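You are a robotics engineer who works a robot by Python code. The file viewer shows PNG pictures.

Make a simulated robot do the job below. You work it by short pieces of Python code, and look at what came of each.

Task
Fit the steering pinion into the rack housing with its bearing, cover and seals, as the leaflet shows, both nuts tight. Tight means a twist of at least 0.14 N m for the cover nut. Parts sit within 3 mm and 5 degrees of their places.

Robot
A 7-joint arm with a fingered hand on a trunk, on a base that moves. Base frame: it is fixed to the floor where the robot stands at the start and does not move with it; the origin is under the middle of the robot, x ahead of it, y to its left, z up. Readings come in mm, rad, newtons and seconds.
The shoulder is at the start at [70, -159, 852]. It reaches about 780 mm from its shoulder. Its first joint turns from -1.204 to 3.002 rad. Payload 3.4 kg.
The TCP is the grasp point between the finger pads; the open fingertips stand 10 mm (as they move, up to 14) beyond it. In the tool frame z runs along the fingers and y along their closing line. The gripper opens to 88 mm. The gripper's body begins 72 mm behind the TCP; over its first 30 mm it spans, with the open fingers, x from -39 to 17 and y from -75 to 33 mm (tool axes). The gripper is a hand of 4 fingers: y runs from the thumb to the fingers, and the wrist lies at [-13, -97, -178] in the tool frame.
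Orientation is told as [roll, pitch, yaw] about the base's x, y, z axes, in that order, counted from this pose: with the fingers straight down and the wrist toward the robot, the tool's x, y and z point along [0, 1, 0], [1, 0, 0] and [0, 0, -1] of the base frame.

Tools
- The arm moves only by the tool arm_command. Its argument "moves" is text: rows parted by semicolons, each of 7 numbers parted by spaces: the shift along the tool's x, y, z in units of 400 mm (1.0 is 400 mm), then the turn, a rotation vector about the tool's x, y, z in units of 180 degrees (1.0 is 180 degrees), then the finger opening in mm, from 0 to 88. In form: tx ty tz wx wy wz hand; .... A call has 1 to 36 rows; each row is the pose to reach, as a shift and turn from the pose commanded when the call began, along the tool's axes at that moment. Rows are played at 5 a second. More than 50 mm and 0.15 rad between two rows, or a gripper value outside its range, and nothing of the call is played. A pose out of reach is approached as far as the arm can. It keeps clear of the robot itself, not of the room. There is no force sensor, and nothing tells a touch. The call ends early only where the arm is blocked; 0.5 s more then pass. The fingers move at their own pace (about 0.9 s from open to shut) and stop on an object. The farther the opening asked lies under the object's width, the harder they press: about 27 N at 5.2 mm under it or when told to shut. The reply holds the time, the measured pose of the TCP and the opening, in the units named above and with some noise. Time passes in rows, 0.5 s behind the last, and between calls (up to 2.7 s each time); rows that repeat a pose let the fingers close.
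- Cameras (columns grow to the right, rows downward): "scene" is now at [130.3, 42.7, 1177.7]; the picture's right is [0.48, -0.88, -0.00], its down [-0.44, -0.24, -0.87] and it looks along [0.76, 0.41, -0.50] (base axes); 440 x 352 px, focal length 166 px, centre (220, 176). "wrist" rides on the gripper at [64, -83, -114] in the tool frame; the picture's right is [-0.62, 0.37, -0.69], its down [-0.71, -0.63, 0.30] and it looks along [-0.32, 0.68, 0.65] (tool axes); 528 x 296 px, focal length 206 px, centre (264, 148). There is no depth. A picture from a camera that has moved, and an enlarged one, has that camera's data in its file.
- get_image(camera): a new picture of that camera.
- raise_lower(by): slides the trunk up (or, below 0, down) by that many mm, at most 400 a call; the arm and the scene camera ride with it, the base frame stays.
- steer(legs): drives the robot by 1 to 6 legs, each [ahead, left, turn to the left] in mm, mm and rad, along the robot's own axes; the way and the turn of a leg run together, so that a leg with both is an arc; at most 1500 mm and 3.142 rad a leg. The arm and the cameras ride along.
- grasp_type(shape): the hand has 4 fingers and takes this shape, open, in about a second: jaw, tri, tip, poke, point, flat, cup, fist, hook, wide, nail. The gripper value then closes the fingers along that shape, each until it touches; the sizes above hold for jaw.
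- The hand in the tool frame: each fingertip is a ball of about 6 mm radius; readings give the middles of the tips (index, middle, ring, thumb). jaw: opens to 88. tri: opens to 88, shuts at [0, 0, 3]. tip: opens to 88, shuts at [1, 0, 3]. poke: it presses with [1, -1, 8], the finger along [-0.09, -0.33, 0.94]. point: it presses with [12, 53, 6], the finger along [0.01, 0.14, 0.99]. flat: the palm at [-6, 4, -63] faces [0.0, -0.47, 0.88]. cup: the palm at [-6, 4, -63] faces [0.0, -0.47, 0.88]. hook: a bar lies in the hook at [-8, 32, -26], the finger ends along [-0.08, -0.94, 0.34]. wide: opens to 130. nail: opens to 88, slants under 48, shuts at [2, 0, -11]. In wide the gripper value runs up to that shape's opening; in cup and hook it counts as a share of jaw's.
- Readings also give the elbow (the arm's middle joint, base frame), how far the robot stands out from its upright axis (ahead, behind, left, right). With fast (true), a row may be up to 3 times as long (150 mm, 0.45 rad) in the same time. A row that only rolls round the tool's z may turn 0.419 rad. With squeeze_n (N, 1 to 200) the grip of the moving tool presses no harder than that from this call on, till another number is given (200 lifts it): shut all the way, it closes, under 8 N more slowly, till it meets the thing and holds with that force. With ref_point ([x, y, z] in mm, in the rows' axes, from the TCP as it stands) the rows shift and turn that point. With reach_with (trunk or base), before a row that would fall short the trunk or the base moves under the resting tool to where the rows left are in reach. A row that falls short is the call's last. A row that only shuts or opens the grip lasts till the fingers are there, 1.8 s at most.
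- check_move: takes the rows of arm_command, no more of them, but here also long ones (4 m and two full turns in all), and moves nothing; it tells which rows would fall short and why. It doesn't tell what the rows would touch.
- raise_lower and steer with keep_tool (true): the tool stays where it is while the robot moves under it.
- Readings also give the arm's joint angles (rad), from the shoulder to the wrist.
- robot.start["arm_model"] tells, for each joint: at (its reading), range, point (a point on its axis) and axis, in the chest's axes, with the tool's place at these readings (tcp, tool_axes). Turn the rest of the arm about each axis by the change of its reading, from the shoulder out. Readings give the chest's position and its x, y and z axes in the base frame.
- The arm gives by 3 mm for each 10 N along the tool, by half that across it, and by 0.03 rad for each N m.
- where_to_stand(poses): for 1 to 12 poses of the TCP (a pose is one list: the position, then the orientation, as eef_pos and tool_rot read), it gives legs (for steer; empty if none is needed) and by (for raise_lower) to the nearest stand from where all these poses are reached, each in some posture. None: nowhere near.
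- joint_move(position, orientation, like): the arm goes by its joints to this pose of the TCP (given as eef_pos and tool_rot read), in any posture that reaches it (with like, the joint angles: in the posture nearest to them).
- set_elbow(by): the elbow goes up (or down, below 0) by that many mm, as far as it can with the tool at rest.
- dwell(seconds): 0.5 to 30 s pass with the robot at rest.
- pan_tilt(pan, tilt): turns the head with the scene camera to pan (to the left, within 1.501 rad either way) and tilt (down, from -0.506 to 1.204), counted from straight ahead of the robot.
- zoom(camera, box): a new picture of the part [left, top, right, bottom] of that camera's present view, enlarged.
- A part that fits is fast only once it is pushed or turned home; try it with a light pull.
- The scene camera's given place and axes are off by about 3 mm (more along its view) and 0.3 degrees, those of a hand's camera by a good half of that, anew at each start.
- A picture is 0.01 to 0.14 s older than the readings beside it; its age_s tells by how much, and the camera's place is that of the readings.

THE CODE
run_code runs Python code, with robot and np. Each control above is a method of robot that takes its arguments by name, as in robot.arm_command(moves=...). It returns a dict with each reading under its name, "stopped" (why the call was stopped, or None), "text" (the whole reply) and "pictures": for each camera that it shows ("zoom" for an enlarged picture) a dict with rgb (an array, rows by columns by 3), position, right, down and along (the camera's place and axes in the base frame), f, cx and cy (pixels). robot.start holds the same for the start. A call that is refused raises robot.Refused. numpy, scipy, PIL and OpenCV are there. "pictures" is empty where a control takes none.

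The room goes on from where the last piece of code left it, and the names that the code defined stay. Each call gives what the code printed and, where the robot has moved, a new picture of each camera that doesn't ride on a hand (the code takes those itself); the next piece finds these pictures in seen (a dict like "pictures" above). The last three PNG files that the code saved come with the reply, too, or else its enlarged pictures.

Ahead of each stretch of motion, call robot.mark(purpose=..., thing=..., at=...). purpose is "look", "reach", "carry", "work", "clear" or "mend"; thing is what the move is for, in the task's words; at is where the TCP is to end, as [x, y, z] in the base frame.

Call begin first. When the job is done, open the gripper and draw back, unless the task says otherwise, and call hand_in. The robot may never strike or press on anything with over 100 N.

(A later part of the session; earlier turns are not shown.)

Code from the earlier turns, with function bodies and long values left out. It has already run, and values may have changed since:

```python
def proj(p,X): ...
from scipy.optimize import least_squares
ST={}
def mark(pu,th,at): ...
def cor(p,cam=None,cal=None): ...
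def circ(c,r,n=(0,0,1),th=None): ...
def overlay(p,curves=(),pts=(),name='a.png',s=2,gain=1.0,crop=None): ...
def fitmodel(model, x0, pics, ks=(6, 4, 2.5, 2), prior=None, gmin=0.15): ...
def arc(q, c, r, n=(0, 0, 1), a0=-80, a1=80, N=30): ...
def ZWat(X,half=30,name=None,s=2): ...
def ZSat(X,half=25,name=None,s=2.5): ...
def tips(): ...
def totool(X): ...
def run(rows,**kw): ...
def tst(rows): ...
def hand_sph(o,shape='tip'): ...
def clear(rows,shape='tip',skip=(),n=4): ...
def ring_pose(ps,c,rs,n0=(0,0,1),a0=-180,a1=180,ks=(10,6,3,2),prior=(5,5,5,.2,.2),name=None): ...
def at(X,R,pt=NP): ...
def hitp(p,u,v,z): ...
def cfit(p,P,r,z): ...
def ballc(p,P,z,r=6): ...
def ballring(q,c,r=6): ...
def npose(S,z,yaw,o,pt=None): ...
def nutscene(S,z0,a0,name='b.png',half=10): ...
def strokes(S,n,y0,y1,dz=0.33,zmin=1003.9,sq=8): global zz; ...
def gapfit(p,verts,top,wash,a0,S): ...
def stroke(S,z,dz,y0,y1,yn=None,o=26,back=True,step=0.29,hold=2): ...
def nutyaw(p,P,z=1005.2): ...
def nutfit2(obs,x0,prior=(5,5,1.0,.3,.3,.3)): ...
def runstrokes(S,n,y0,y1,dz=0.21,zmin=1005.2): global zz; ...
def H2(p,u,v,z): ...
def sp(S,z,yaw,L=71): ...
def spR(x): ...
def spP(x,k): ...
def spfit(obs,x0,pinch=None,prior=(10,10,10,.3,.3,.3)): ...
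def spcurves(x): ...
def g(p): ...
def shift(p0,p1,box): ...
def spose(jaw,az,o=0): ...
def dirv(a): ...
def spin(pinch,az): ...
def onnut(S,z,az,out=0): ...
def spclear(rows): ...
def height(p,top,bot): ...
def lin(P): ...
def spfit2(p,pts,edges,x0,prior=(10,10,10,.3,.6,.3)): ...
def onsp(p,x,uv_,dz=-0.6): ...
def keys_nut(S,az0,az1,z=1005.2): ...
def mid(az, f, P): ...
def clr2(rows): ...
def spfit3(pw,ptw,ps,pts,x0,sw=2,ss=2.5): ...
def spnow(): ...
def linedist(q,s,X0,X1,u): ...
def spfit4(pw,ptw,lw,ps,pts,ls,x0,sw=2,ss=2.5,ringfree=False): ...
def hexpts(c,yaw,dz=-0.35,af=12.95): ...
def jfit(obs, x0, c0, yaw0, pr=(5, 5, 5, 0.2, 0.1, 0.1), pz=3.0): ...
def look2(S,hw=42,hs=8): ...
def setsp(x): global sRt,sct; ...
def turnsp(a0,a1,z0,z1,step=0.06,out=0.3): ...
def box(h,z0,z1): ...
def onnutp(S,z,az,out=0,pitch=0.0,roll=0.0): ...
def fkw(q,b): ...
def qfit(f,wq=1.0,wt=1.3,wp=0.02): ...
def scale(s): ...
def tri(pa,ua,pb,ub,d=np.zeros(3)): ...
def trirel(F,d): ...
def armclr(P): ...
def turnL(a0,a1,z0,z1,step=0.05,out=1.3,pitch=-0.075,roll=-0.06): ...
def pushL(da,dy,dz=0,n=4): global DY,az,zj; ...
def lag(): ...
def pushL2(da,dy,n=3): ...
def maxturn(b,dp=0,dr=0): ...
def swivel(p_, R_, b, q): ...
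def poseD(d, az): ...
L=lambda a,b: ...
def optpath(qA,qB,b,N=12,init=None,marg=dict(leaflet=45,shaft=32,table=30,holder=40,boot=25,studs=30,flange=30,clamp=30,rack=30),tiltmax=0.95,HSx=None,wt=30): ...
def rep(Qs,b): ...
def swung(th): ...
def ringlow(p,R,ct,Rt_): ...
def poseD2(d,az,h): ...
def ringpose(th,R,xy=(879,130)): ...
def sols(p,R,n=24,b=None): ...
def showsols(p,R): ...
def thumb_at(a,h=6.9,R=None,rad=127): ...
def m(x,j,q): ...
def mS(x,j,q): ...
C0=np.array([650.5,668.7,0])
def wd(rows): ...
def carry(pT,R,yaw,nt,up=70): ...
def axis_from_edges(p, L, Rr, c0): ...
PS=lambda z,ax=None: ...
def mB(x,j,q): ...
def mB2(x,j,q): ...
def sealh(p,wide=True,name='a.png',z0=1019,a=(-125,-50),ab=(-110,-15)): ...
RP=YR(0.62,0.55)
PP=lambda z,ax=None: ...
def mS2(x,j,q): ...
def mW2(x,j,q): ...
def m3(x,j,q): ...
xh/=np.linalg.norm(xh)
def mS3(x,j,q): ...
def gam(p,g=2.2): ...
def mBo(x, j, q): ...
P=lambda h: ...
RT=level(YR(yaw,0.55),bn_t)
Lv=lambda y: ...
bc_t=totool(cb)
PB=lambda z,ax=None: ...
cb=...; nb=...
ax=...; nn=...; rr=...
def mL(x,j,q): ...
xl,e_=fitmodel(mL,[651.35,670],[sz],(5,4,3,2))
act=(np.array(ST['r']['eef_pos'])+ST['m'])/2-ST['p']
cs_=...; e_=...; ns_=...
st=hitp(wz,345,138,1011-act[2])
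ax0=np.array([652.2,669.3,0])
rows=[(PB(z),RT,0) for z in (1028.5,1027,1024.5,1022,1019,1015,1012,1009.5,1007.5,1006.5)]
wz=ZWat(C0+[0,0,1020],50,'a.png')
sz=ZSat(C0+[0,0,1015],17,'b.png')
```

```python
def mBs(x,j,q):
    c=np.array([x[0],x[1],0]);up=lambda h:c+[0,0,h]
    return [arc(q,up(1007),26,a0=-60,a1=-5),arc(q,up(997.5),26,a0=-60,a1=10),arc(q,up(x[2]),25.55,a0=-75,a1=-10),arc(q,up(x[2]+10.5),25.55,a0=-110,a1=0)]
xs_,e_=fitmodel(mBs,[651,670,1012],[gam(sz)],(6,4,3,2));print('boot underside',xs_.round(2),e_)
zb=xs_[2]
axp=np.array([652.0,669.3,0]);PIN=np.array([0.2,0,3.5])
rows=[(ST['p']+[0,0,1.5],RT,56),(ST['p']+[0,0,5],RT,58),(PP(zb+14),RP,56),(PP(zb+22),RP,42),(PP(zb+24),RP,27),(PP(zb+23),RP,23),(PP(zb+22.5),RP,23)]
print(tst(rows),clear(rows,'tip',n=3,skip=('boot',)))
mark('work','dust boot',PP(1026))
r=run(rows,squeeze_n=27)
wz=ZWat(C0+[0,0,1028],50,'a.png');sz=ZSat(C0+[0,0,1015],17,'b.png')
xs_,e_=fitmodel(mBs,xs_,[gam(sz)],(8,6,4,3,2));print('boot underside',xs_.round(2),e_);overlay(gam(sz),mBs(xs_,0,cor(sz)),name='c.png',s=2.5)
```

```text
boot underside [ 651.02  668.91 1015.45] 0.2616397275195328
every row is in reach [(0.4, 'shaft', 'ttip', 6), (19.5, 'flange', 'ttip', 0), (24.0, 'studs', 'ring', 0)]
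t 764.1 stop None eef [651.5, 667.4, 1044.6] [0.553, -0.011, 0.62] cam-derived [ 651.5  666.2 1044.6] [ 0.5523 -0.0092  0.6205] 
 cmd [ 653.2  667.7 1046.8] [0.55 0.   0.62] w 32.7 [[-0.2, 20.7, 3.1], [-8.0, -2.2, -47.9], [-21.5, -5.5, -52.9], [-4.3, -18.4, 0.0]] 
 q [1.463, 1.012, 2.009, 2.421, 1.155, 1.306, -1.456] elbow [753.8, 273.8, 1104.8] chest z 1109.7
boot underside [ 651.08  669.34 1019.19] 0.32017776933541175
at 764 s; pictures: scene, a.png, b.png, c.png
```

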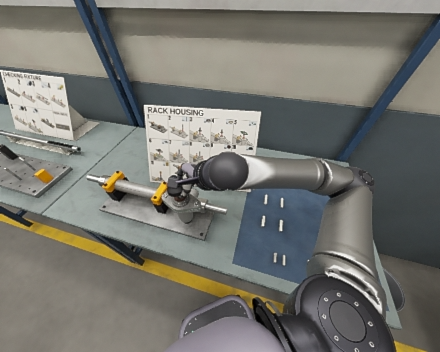

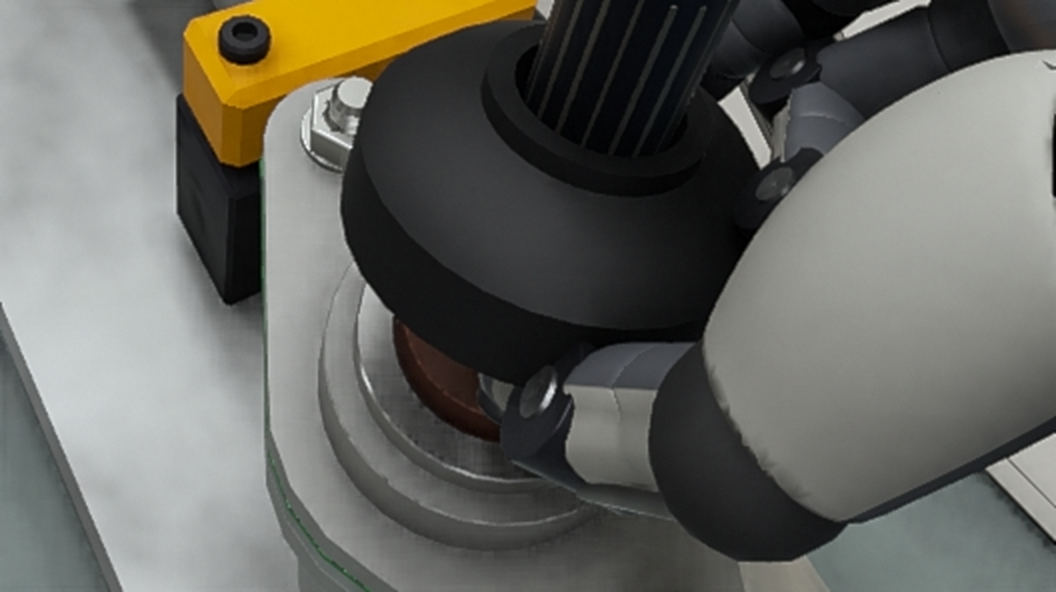

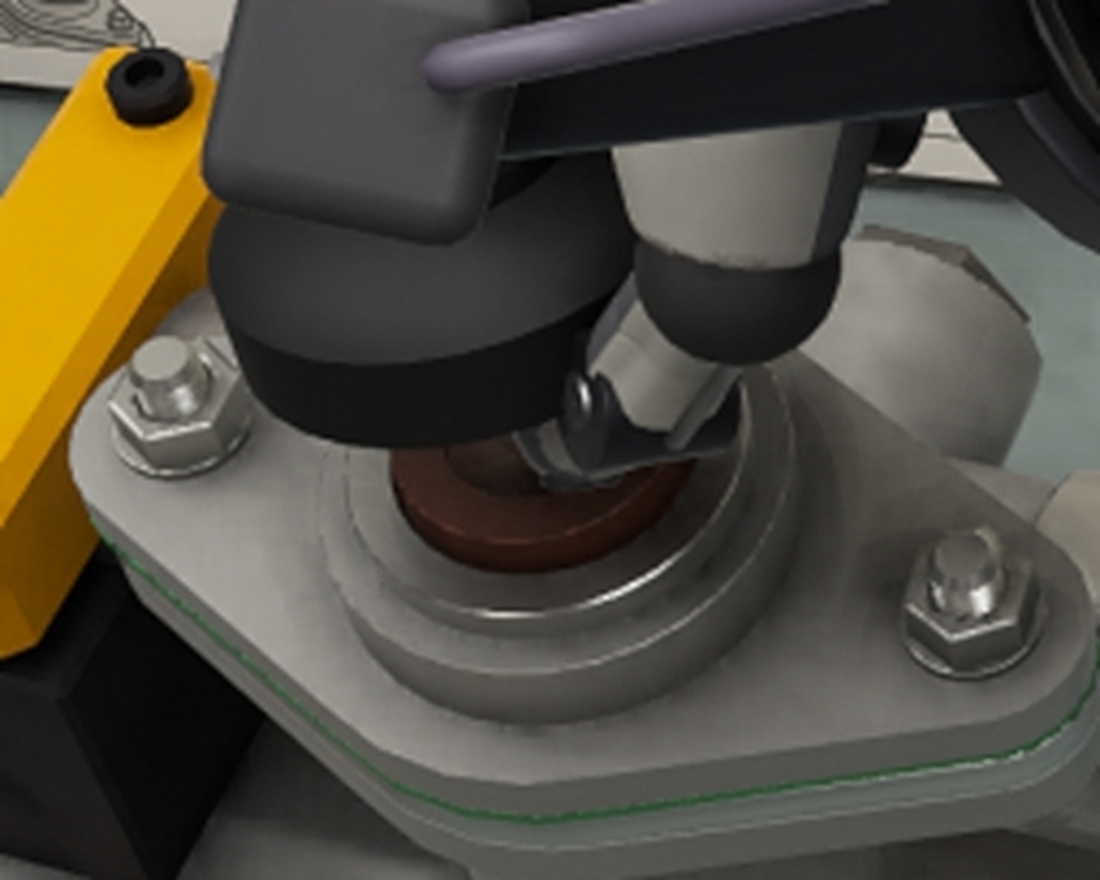

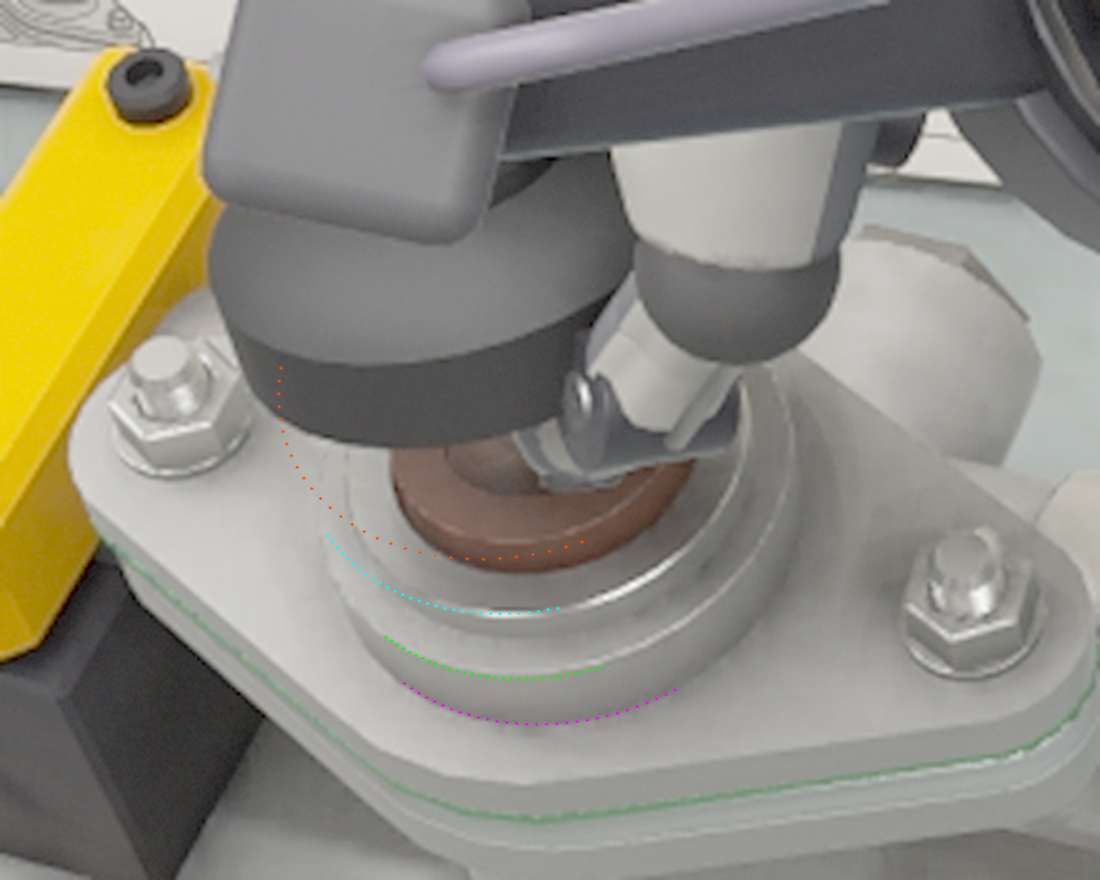

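```python
p=ST['p'].copy()
rows=[(p+[0,0,dz],RP,o) for dz,o in [(-4,33),(-9,37),(-14,42),(-18,48),(-22,55),(-24,62),(-24,69),(-24,69)]]
print(tst(rows),clear(rows,'tip',n=3,skip=('boot',)))
mark('mend','dust boot',rows[-1][0])
r=run(rows,squeeze_n=27)
wz=ZWat(C0+[0,0,1028],50,'a.png');sz=ZSat(C0+[0,0,1020],17,'b.png')
```

```text
every row is in reach [(5.0, 'shaft', 'ttip', 0), (24.4, 'flange', 'ttip', 5), (27.1, 'studs', 'ring', 5)]
t 766.7 stop None eef [654.4, 668.2, 1022.5] [0.553, 0.001, 0.621] cam-derived [ 653.4  667.2 1022.3] [0.5527 0.0022 0.6199] 
 cmd [ 653.2  667.7 1022.8] [0.55 0.   0.62] w 67.8 [[0.2, 40.1, 2.4], [-7.4, -4.0, -36.6], [-20.6, -5.7, -46.9], [-0.2, -41.4, 1.9]] 
 q [1.421, 1.031, 1.965, 2.436, 1.094, 1.265, -1.443] elbow [753.0, 267.6, 1096.1] chest z 1110.3
at 767 s; pictures: scene, a.png, b.png
```

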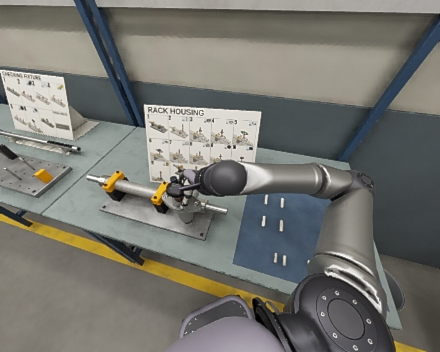

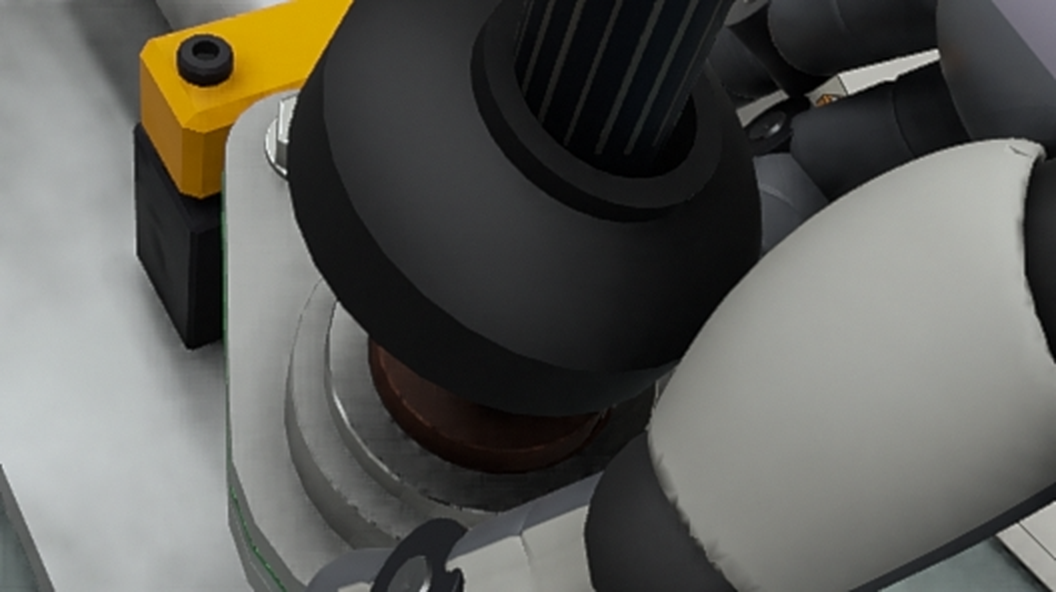

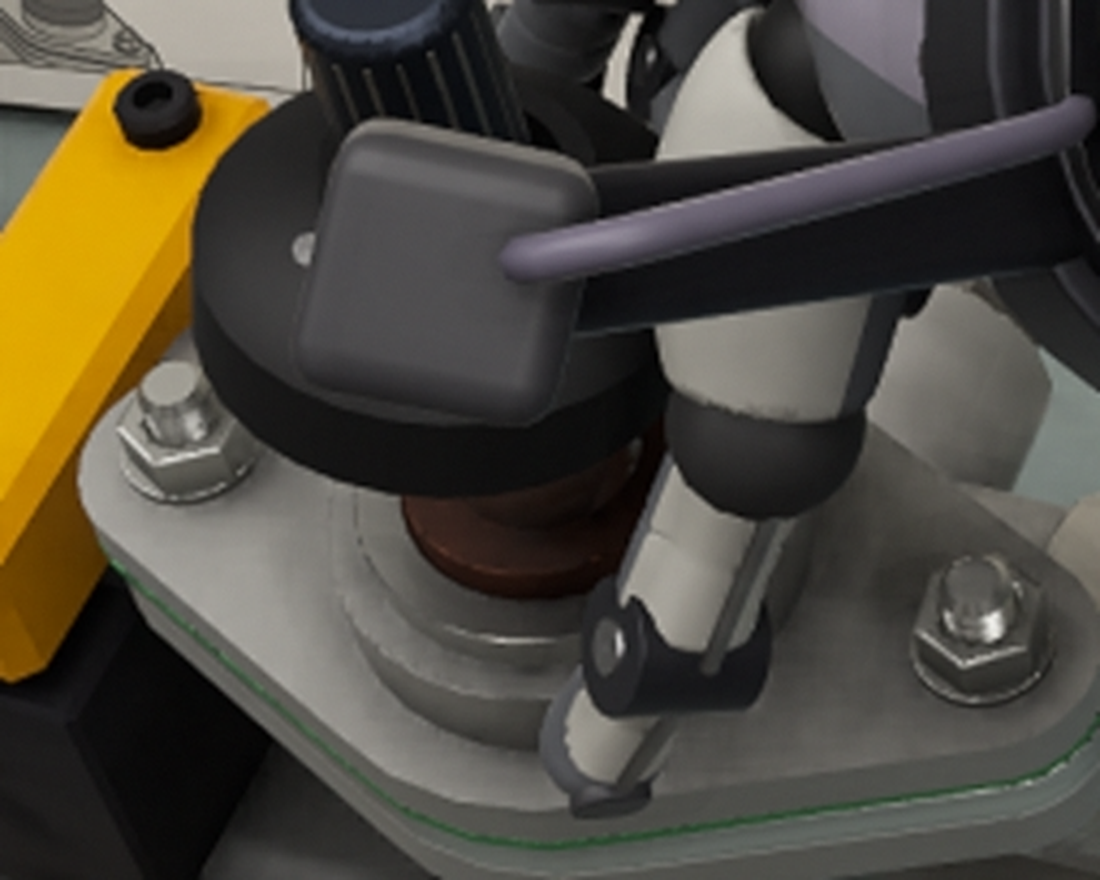

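```python
wz2=ZWat(C0+[0,0,1050],62,'a.png')
def fitboot(p,pts_top,pts_sh,pts_bot,x0):
    def f(x):
        n=np.array([x[3],x[4],1]);n/=np.linalg.norm(n);out=[]
        for P_,r_,dz in pts_top+pts_sh+pts_bot:
            C=proj(cor(p),circ(x[:3]+n*dz,r_,n,np.linspace(0,2*np.pi,720)))*2
            out+=[np.linalg.norm(C-np.array(u_),axis=1).min()/2 for u_ in P_]
        return np.r_[out,(x[:2]-[652,669])/2]
    s_=least_squares(f,x0,diff_step=1e-4,x_scale=[1,1,1,.02,.02]);return s_.x,np.abs(s_.fun).max()
xb_,e_=fitboot(wz,[([(514,50),(525,100),(565,150),(625,177),(675,168),(697,125)],10.33,0),([(485,50),(497,110),(550,175),(625,208),(690,195),(721,140)],13.6,0)],[([(325,60),(330,160),(385,265),(470,335),(570,368),(650,368)],25.55,-10)],[([(289,170),(310,255),(380,345),(470,400),(560,415)],25.55,-20.5)],[652,669,1058,0.1,-0.2])
print(xb_.round(3),e_)
nb=np.array([xb_[3],xb_[4],1]);nb/=np.linalg.norm(nb)
cb,nb,e_=ring_pose([gam(wz2)],xb_[:3],[(13.6,0,-110,110),(10.33,0,-100,100),(25.55,-10.0,-150,30),(25.55,-20.5,-85,20),(13.6,-2.6,-60,40)],n0=nb,name='c.png');print(cb.round(2),nb.round(3),np.degrees(np.arccos(nb[2])).round(1),e_,totool(cb).round(1))
def d_boot(X,cb,nb):
    h=(X-cb)@nb+20.5;rr=np.linalg.norm(X-cb-np.outer(h-20.5,nb),axis=1);pr=np.array([(25.55,0),(25.55,10.5),(13.6,17.9),(13.6,20.5),(10.3,20.5)]);d=np.full(len(X),1e9)
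    for a_,b_ in zip(pr[:-1],pr[1:]):
        t_=np.clip((np.c_[rr,h]-a_)@(b_-a_)/((b_-a_)@(b_-a_)),0,1);d=np.minimum(d,np.linalg.norm(np.c_[rr,h]-a_-t_[:,None]*(b_-a_),axis=1))
    return d
nm,S=hand_sph(68,'tip');d=d_boot(ST['p']+S[:,:3]@ST['R'].T,cb,nb)-S[:,3];print([(nm[i],S[i,:3].round().tolist(),d[i].round(1)) for i in np.argsort(d)[:5]])
```

```text
[ 648.972  668.665 1069.088    0.187   -0.172] 2.369127750763924
[ 649.21  668.78 1068.8 ] [ 0.191 -0.148  0.97 ] 14.0 0.24571006473773588 [ 26.8  -2.6 -37.5]
[('mid', [-7.0, 3.0, -29.0], np.float64(-2.8)), ('mid', [-7.0, 3.0, -29.0], np.float64(-1.8)), ('mid', [-7.0, 0.0, -36.0], np.float64(-0.4)), ('mid', [-7.0, 14.0, -28.0], np.float64(0.9)), ('mid', [-7.0, -3.0, -42.0], np.float64(2.3))]
at 767 s; pictures: a.png, c.png
```

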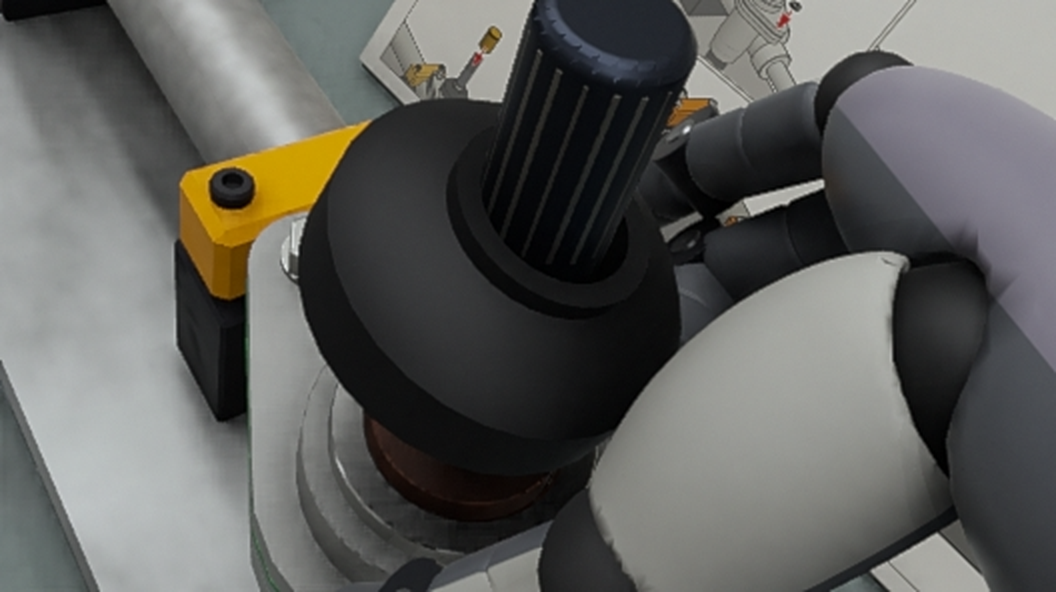

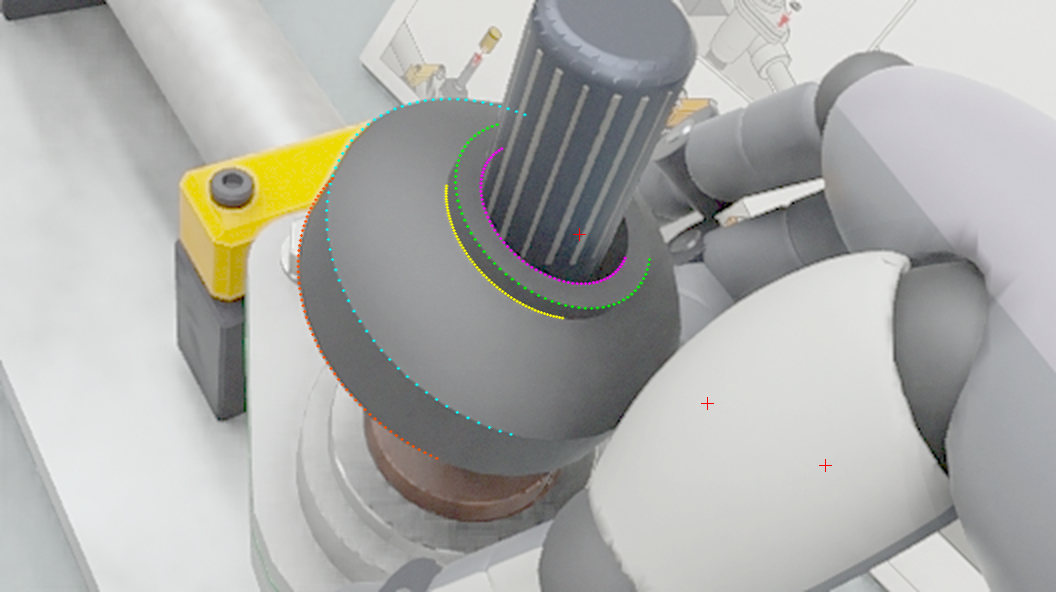

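```python
p=ST['p'].copy()
rows=[(p-3*xh+[0,0,-1],RP,69),(p-7*xh+[0,0,-1],RP,69),(p-10*xh,RP,69)]
print(tst(rows),clear(rows,'tip',n=3,skip=('boot',)))
mark('mend','dust boot',rows[-1][0])
r=run(rows)
wz=ZWat(C0+[0,0,1028],50,'a.png');sz=ZSat(C0+[0,0,1020],17,'b.png')
```

```text
every row is in reach [(10.8, 'shaft', 'mid', 0), (23.7, 'flange', 'ttip', 1), (23.9, 'studs', 'tip_', 2)]
t 767.7 stop None eef [658.1, 659.5, 1022.4] [0.551, 0.0, 0.621] cam-derived [ 658.4  659.6 1022. ] [ 0.549  -0.0012  0.6211] 
 cmd [ 659.   659.5 1022.8] [0.55 0.   0.62] w 67.8 [[0.2, 40.1, 2.4], [-7.4, -3.0, -39.7], [-20.6, -5.7, -46.9], [-0.2, -41.4, 1.9]] 
 q [1.417, 1.075, 1.97, 2.442, 1.114, 1.239, -1.473] elbow [749.6, 257.3, 1096.3] chest z 1110.8
at 768 s; pictures: scene, a.png, b.png
```

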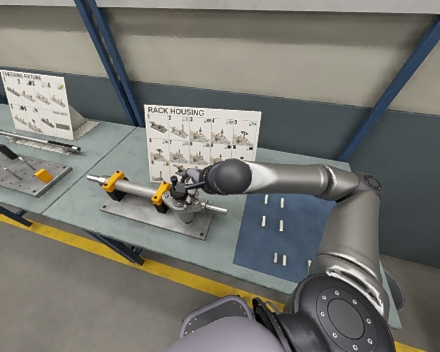

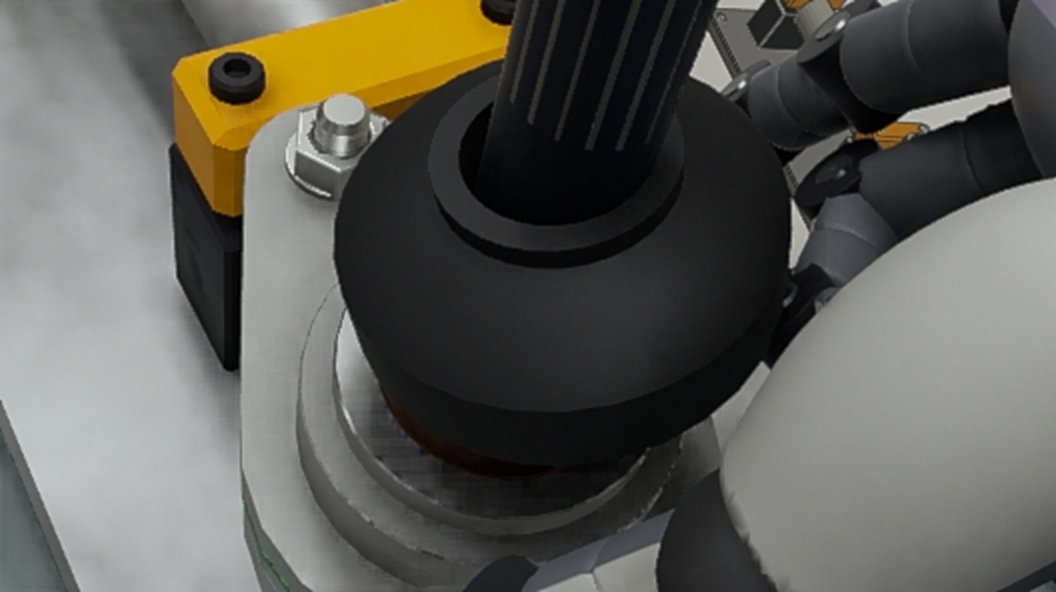

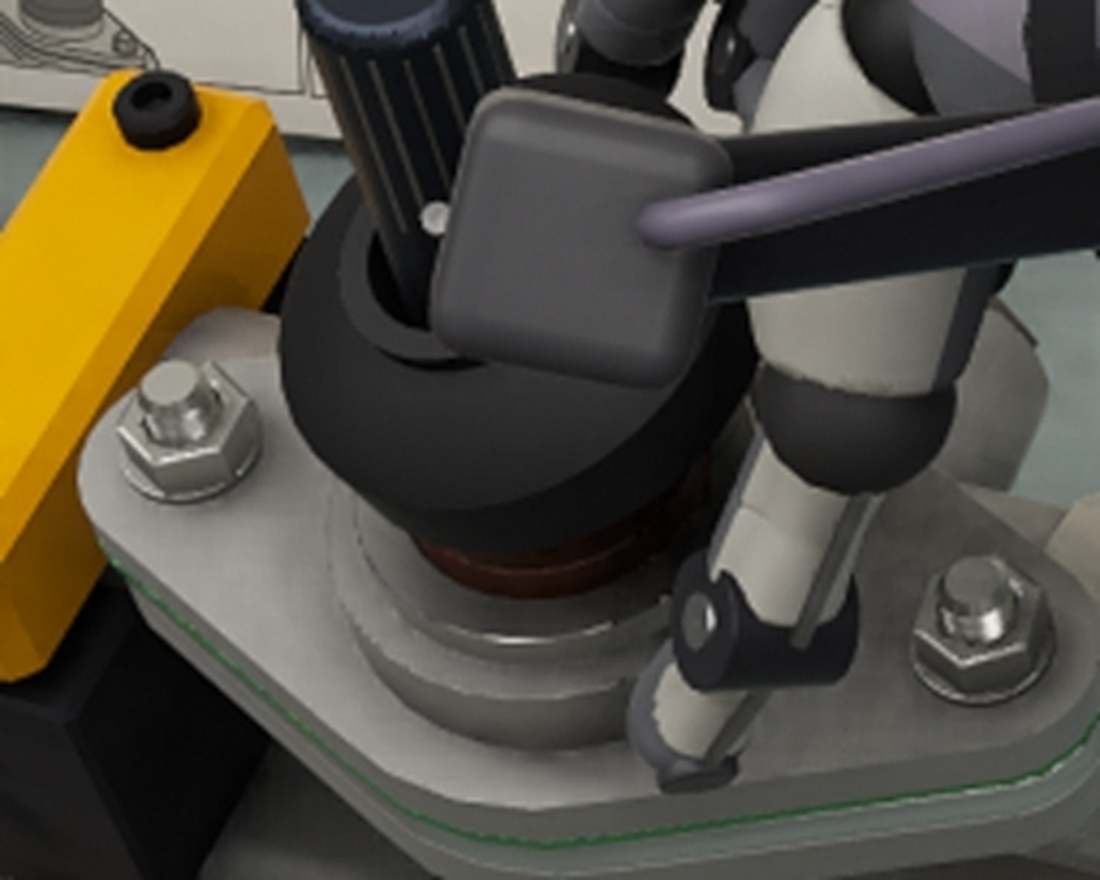

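```python
p=ST['p'].copy()
rows=[(p-4*xh+[0,0,-1],RP,69),(p-9*xh+[0,0,-1.5],RP,69),(p-12*xh+[0,0,-1.5],RP,69)]
print(tst(rows),clear(rows,'tip',n=3,skip=('boot',)))
mark('mend','dust boot',rows[-1][0])
r=run(rows)
wz=ZWat(C0+[0,0,1028],50,'a.png');sz=ZSat(C0+[0,0,1020],17,'b.png')
```

```text
every row is in reach [(13.7, 'studs', 'ttip', 2), (21.1, 'shaft', 'mid', 0), (23.0, 'flange', 'ttip', 2)]
t 768.9 stop None eef [666.1, 650.1, 1019.8] [0.552, 0.001, 0.619] cam-derived [ 667.   648.4 1019.7] [0.5507 0.0002 0.6195] 
 cmd [ 665.9  649.8 1021.3] [0.55 0.   0.62] w 67.8 [[0.2, 40.1, 2.4], [-7.4, -3.0, -39.7], [-20.6, -5.7, -46.9], [-0.2, -41.4, 1.9]] 
 q [1.375, 1.129, 2.009, 2.456, 1.129, 1.216, -1.515] elbow [743.9, 240.7, 1093.1] chest z 1110.9
at 769 s; pictures: scene, a.png, b.png
```

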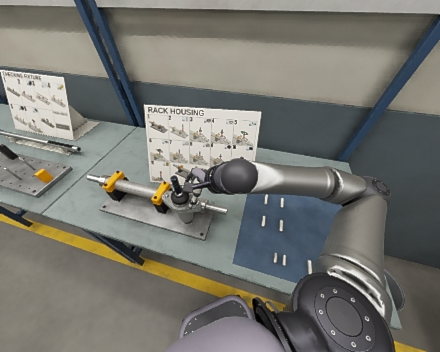

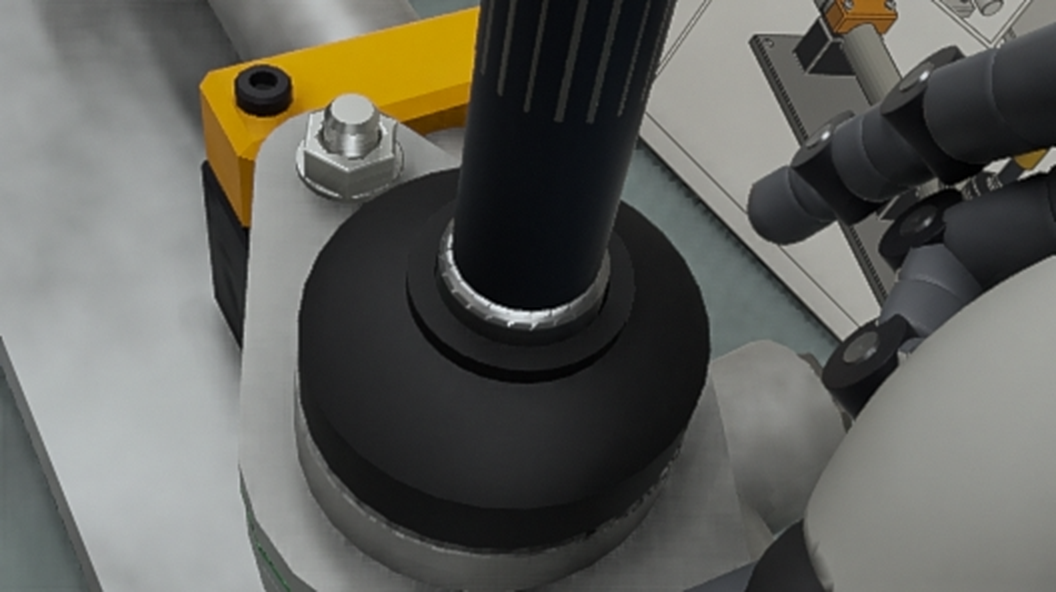

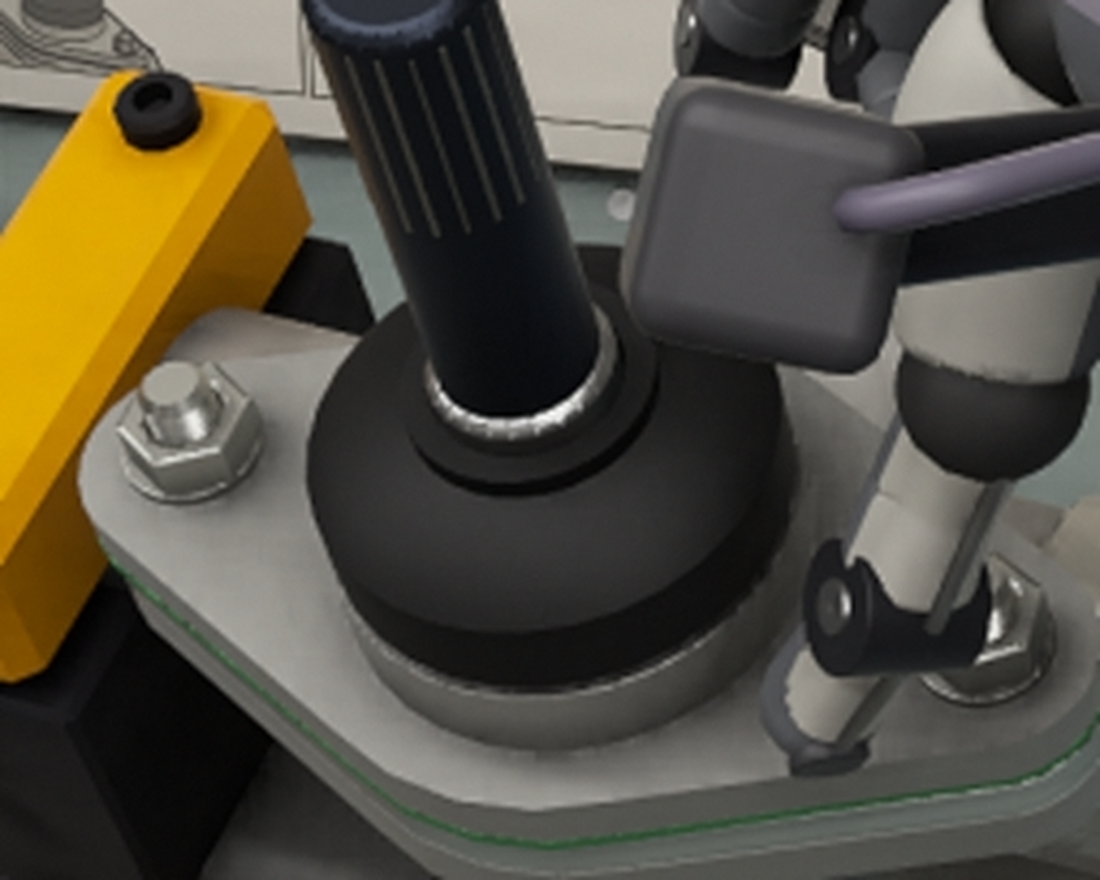

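```python
def mBf(x,j,q):
    c=np.array([x[0],x[1],0]);up=lambda h:c+[0,0,h];n=np.array([x[3],x[4],1]);n/=np.linalg.norm(n);t=lambda h:up(x[2])+n*h
    return [arc(q,up(997.5),26,a0=-70,a1=70),arc(q,t(10.5),25.55,n,a0=-130,a1=110,N=50),arc(q,t(17.9),13.6,n,a0=-60,a1=70),arc(q,t(20.5),13.6,n,a0=-60,a1=70),arc(q,t(0),25.55,n,a0=-70,a1=70)]
xf,e_=fitmodel(mBf,[651.3,670,1009,0,0],[gam(sz)],(8,6,4,3,2));print(xf.round(3),e_);overlay(gam(sz),mBf(xf,0,cor(sz)),name='a.png',s=2.5)
z2=ZSat(C0+[-14,-12,1005],7,'b.png')
```

```text
[ 650.907  669.43  1009.916    0.008    0.008] 0.20490998487674617
at 769 s; pictures: a.png, b.png
```

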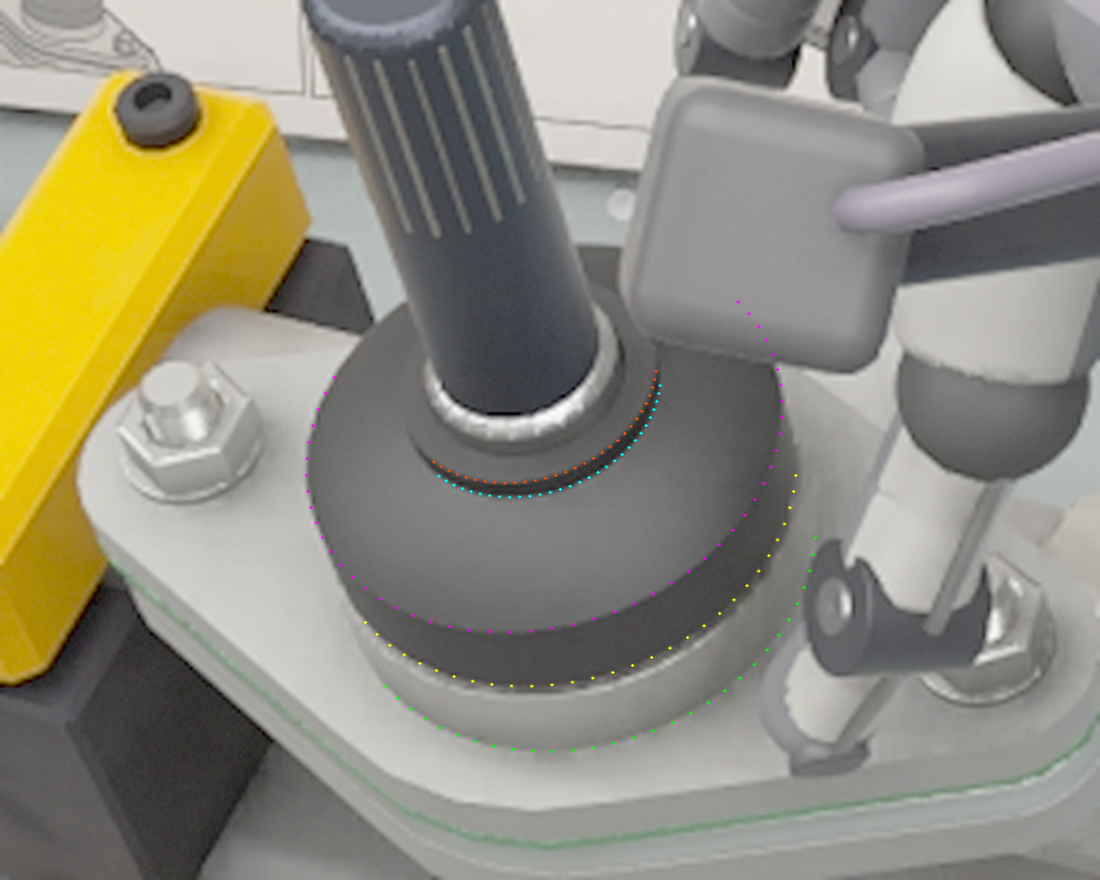

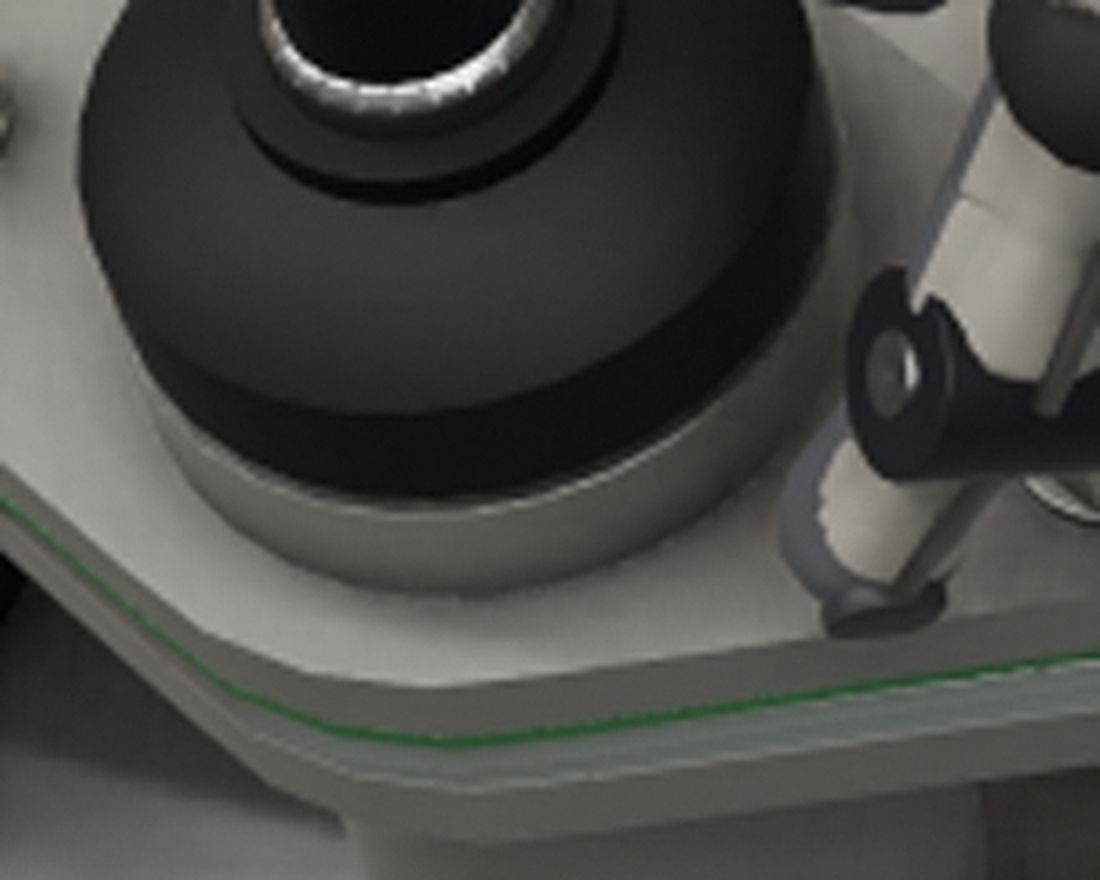

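```python
axp=np.array([651.3,669.6,0])
rows=[(PP(1021,axp-21*xh),RP,67),(PP(1031,axp-15*xh),RP,58),(PP(1036,axp-7*xh),RP,42),(PP(1037,axp-1*xh),RP,27),(PP(1036,axp),RP,24),(PP(1034,axp),RP,24)]
print(tst(rows),clear(rows,'tip',n=3,skip=('boot',)))
cbn=np.array([651.3,669.6,1031.5])
for p_,R_,o in rows:
    nm,S=hand_sph(o,'tip');print((d_boot(p_+S[:,:3]@R_.T,cbn,np.array([0,0,1.]))-S[:,3]).min().round(1),end=' ')
mark('work','dust boot',PP(1027))
r=run(rows,squeeze_n=27)
wz=ZWat(C0+[0,0,1028],50,'a.png');sz=ZSat(C0+[0,0,1020],17,'b.png');print(tips().round(1))
```

```text
every row is in reach [(1.3, 'shaft', 'ttip', 5), (19.0, 'studs', 'ttip', 0), (31.5, 'flange', 'ttip', 0)]
14.0 14.5 12.0 7.6 6.1 4.2 t 770.6 stop None eef [651.0, 667.9, 1041.5] [0.552, 0.001, 0.619] cam-derived [ 650.8  668.9 1042.2] [0.5517 0.0002 0.6208] 
 cmd [ 652.5  668.  1042.9] [0.55 0.   0.62] w 24.2 [[0.2, 18.2, 2.7], [-7.4, -3.0, -39.7], [-20.6, -5.7, -46.9], [-0.2, -18.0, 1.9]] 
 q [1.459, 1.009, 2.007, 2.417, 1.157, 1.307, -1.454] elbow [752.7, 273.1, 1103.7] chest z 1110.9
[[ 666.4  679.8 1040.7]
 [ 665.7  644.2 1072.9]
 [ 672.3  630.4 1072.1]
 [ 637.3  658.2 1041.2]]
at 771 s; pictures: scene, a.png, b.png
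```

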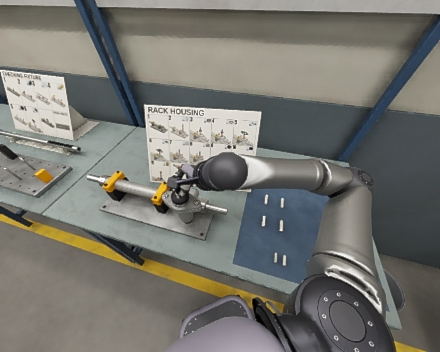

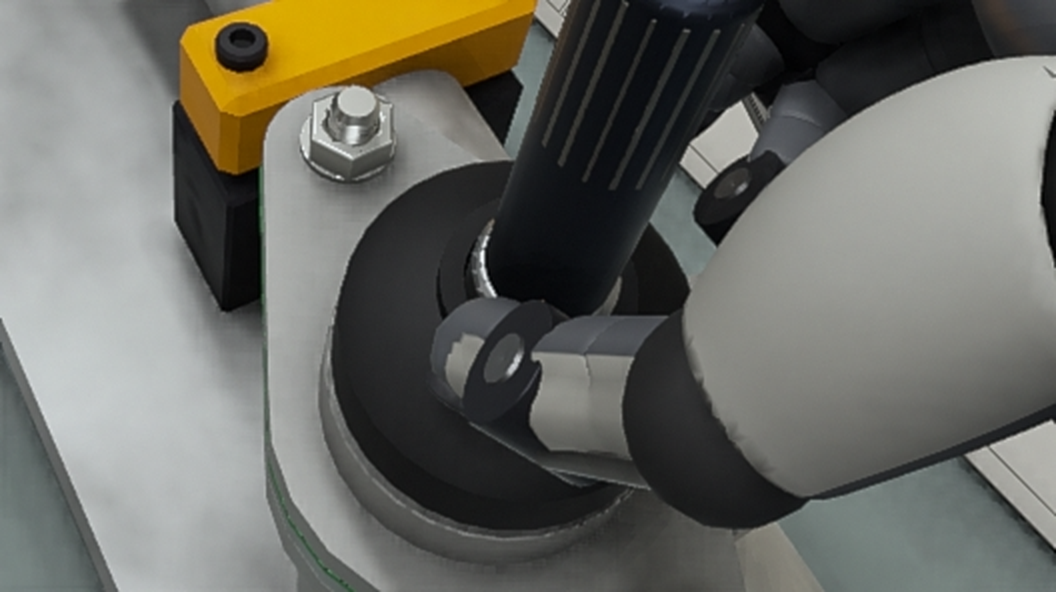

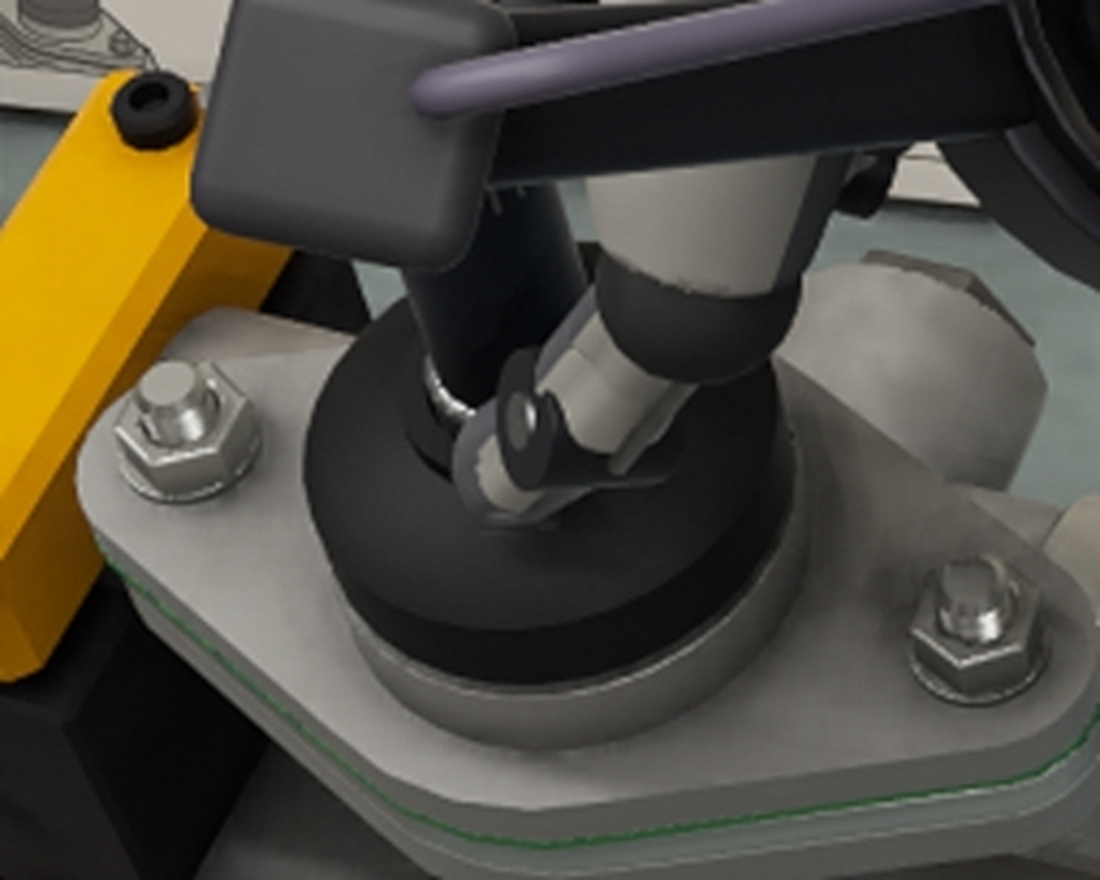

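```python
xf0,e_=fitmodel(mBf,xf,[gam(sz)],(6,4,3,2));print('before',xf0.round(3))
axp=np.array([651.6,669.6,0])
rows=[(PP(z),RP,24) for z in (1031,1028,1025,1022,1019.5,1018,1018)]
r=run(rows,squeeze_n=27)
if ST['bad'] and not r['stopped']: ST['p'],ST['R'],ST['o']=rows[-1]
wz=ZWat(C0+[0,0,1020],50,'a.png');sz=ZSat(C0+[0,0,1020],17,'b.png');print(tips().round(1))
def mBg(x,j,q):
    c=np.array([x[0],x[1],0]);up=lambda h:c+[0,0,h]
    return [arc(q,up(997.5),26,a0=-70,a1=70),arc(q,up(x[2]+10.5),25.55,a0=-120,a1=10,N=50),arc(q,up(x[2]),25.55,a0=-70,a1=60)]
xg,e_=fitmodel(mBg,xf0[:3]-[0,0,1.5],[gam(sz)],(8,6,4,3,2));print('after',xg.round(3),e_)
z2=ZSat(C0+[-14,-12,1005],7,'c.png')
```

```text
before [ 650.925  669.458 1010.323    0.01     0.005]
t 772.6 stop None eef [651.6, 667.1, 1033.9] [0.555, -0.006, 0.621] cam-derived [ 650.6  666.5 1033.7] [ 0.5553 -0.0039  0.6231] 
 cmd [ 652.8  668.  1026.9] [0.55 0.   0.62] w 24.2 [[-0.3, 19.8, 3.3], [-7.4, -3.0, -39.7], [-20.6, -5.7, -46.9], [2.5, -20.8, 3.1]] 
 q [1.438, 1.023, 1.986, 2.426, 1.124, 1.276, -1.45] elbow [753.2, 269.0, 1099.0] chest z 1110.0
[[ 668.   680.7 1023.9]
 [ 666.   644.2 1056.9]
 [ 672.6  630.4 1056.1]
 [ 633.7  658.9 1025.5]]
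after [ 650.825  669.418 1009.021] 0.22191300460003927
at 773 s; pictures: scene, a.png, b.png, c.png
```

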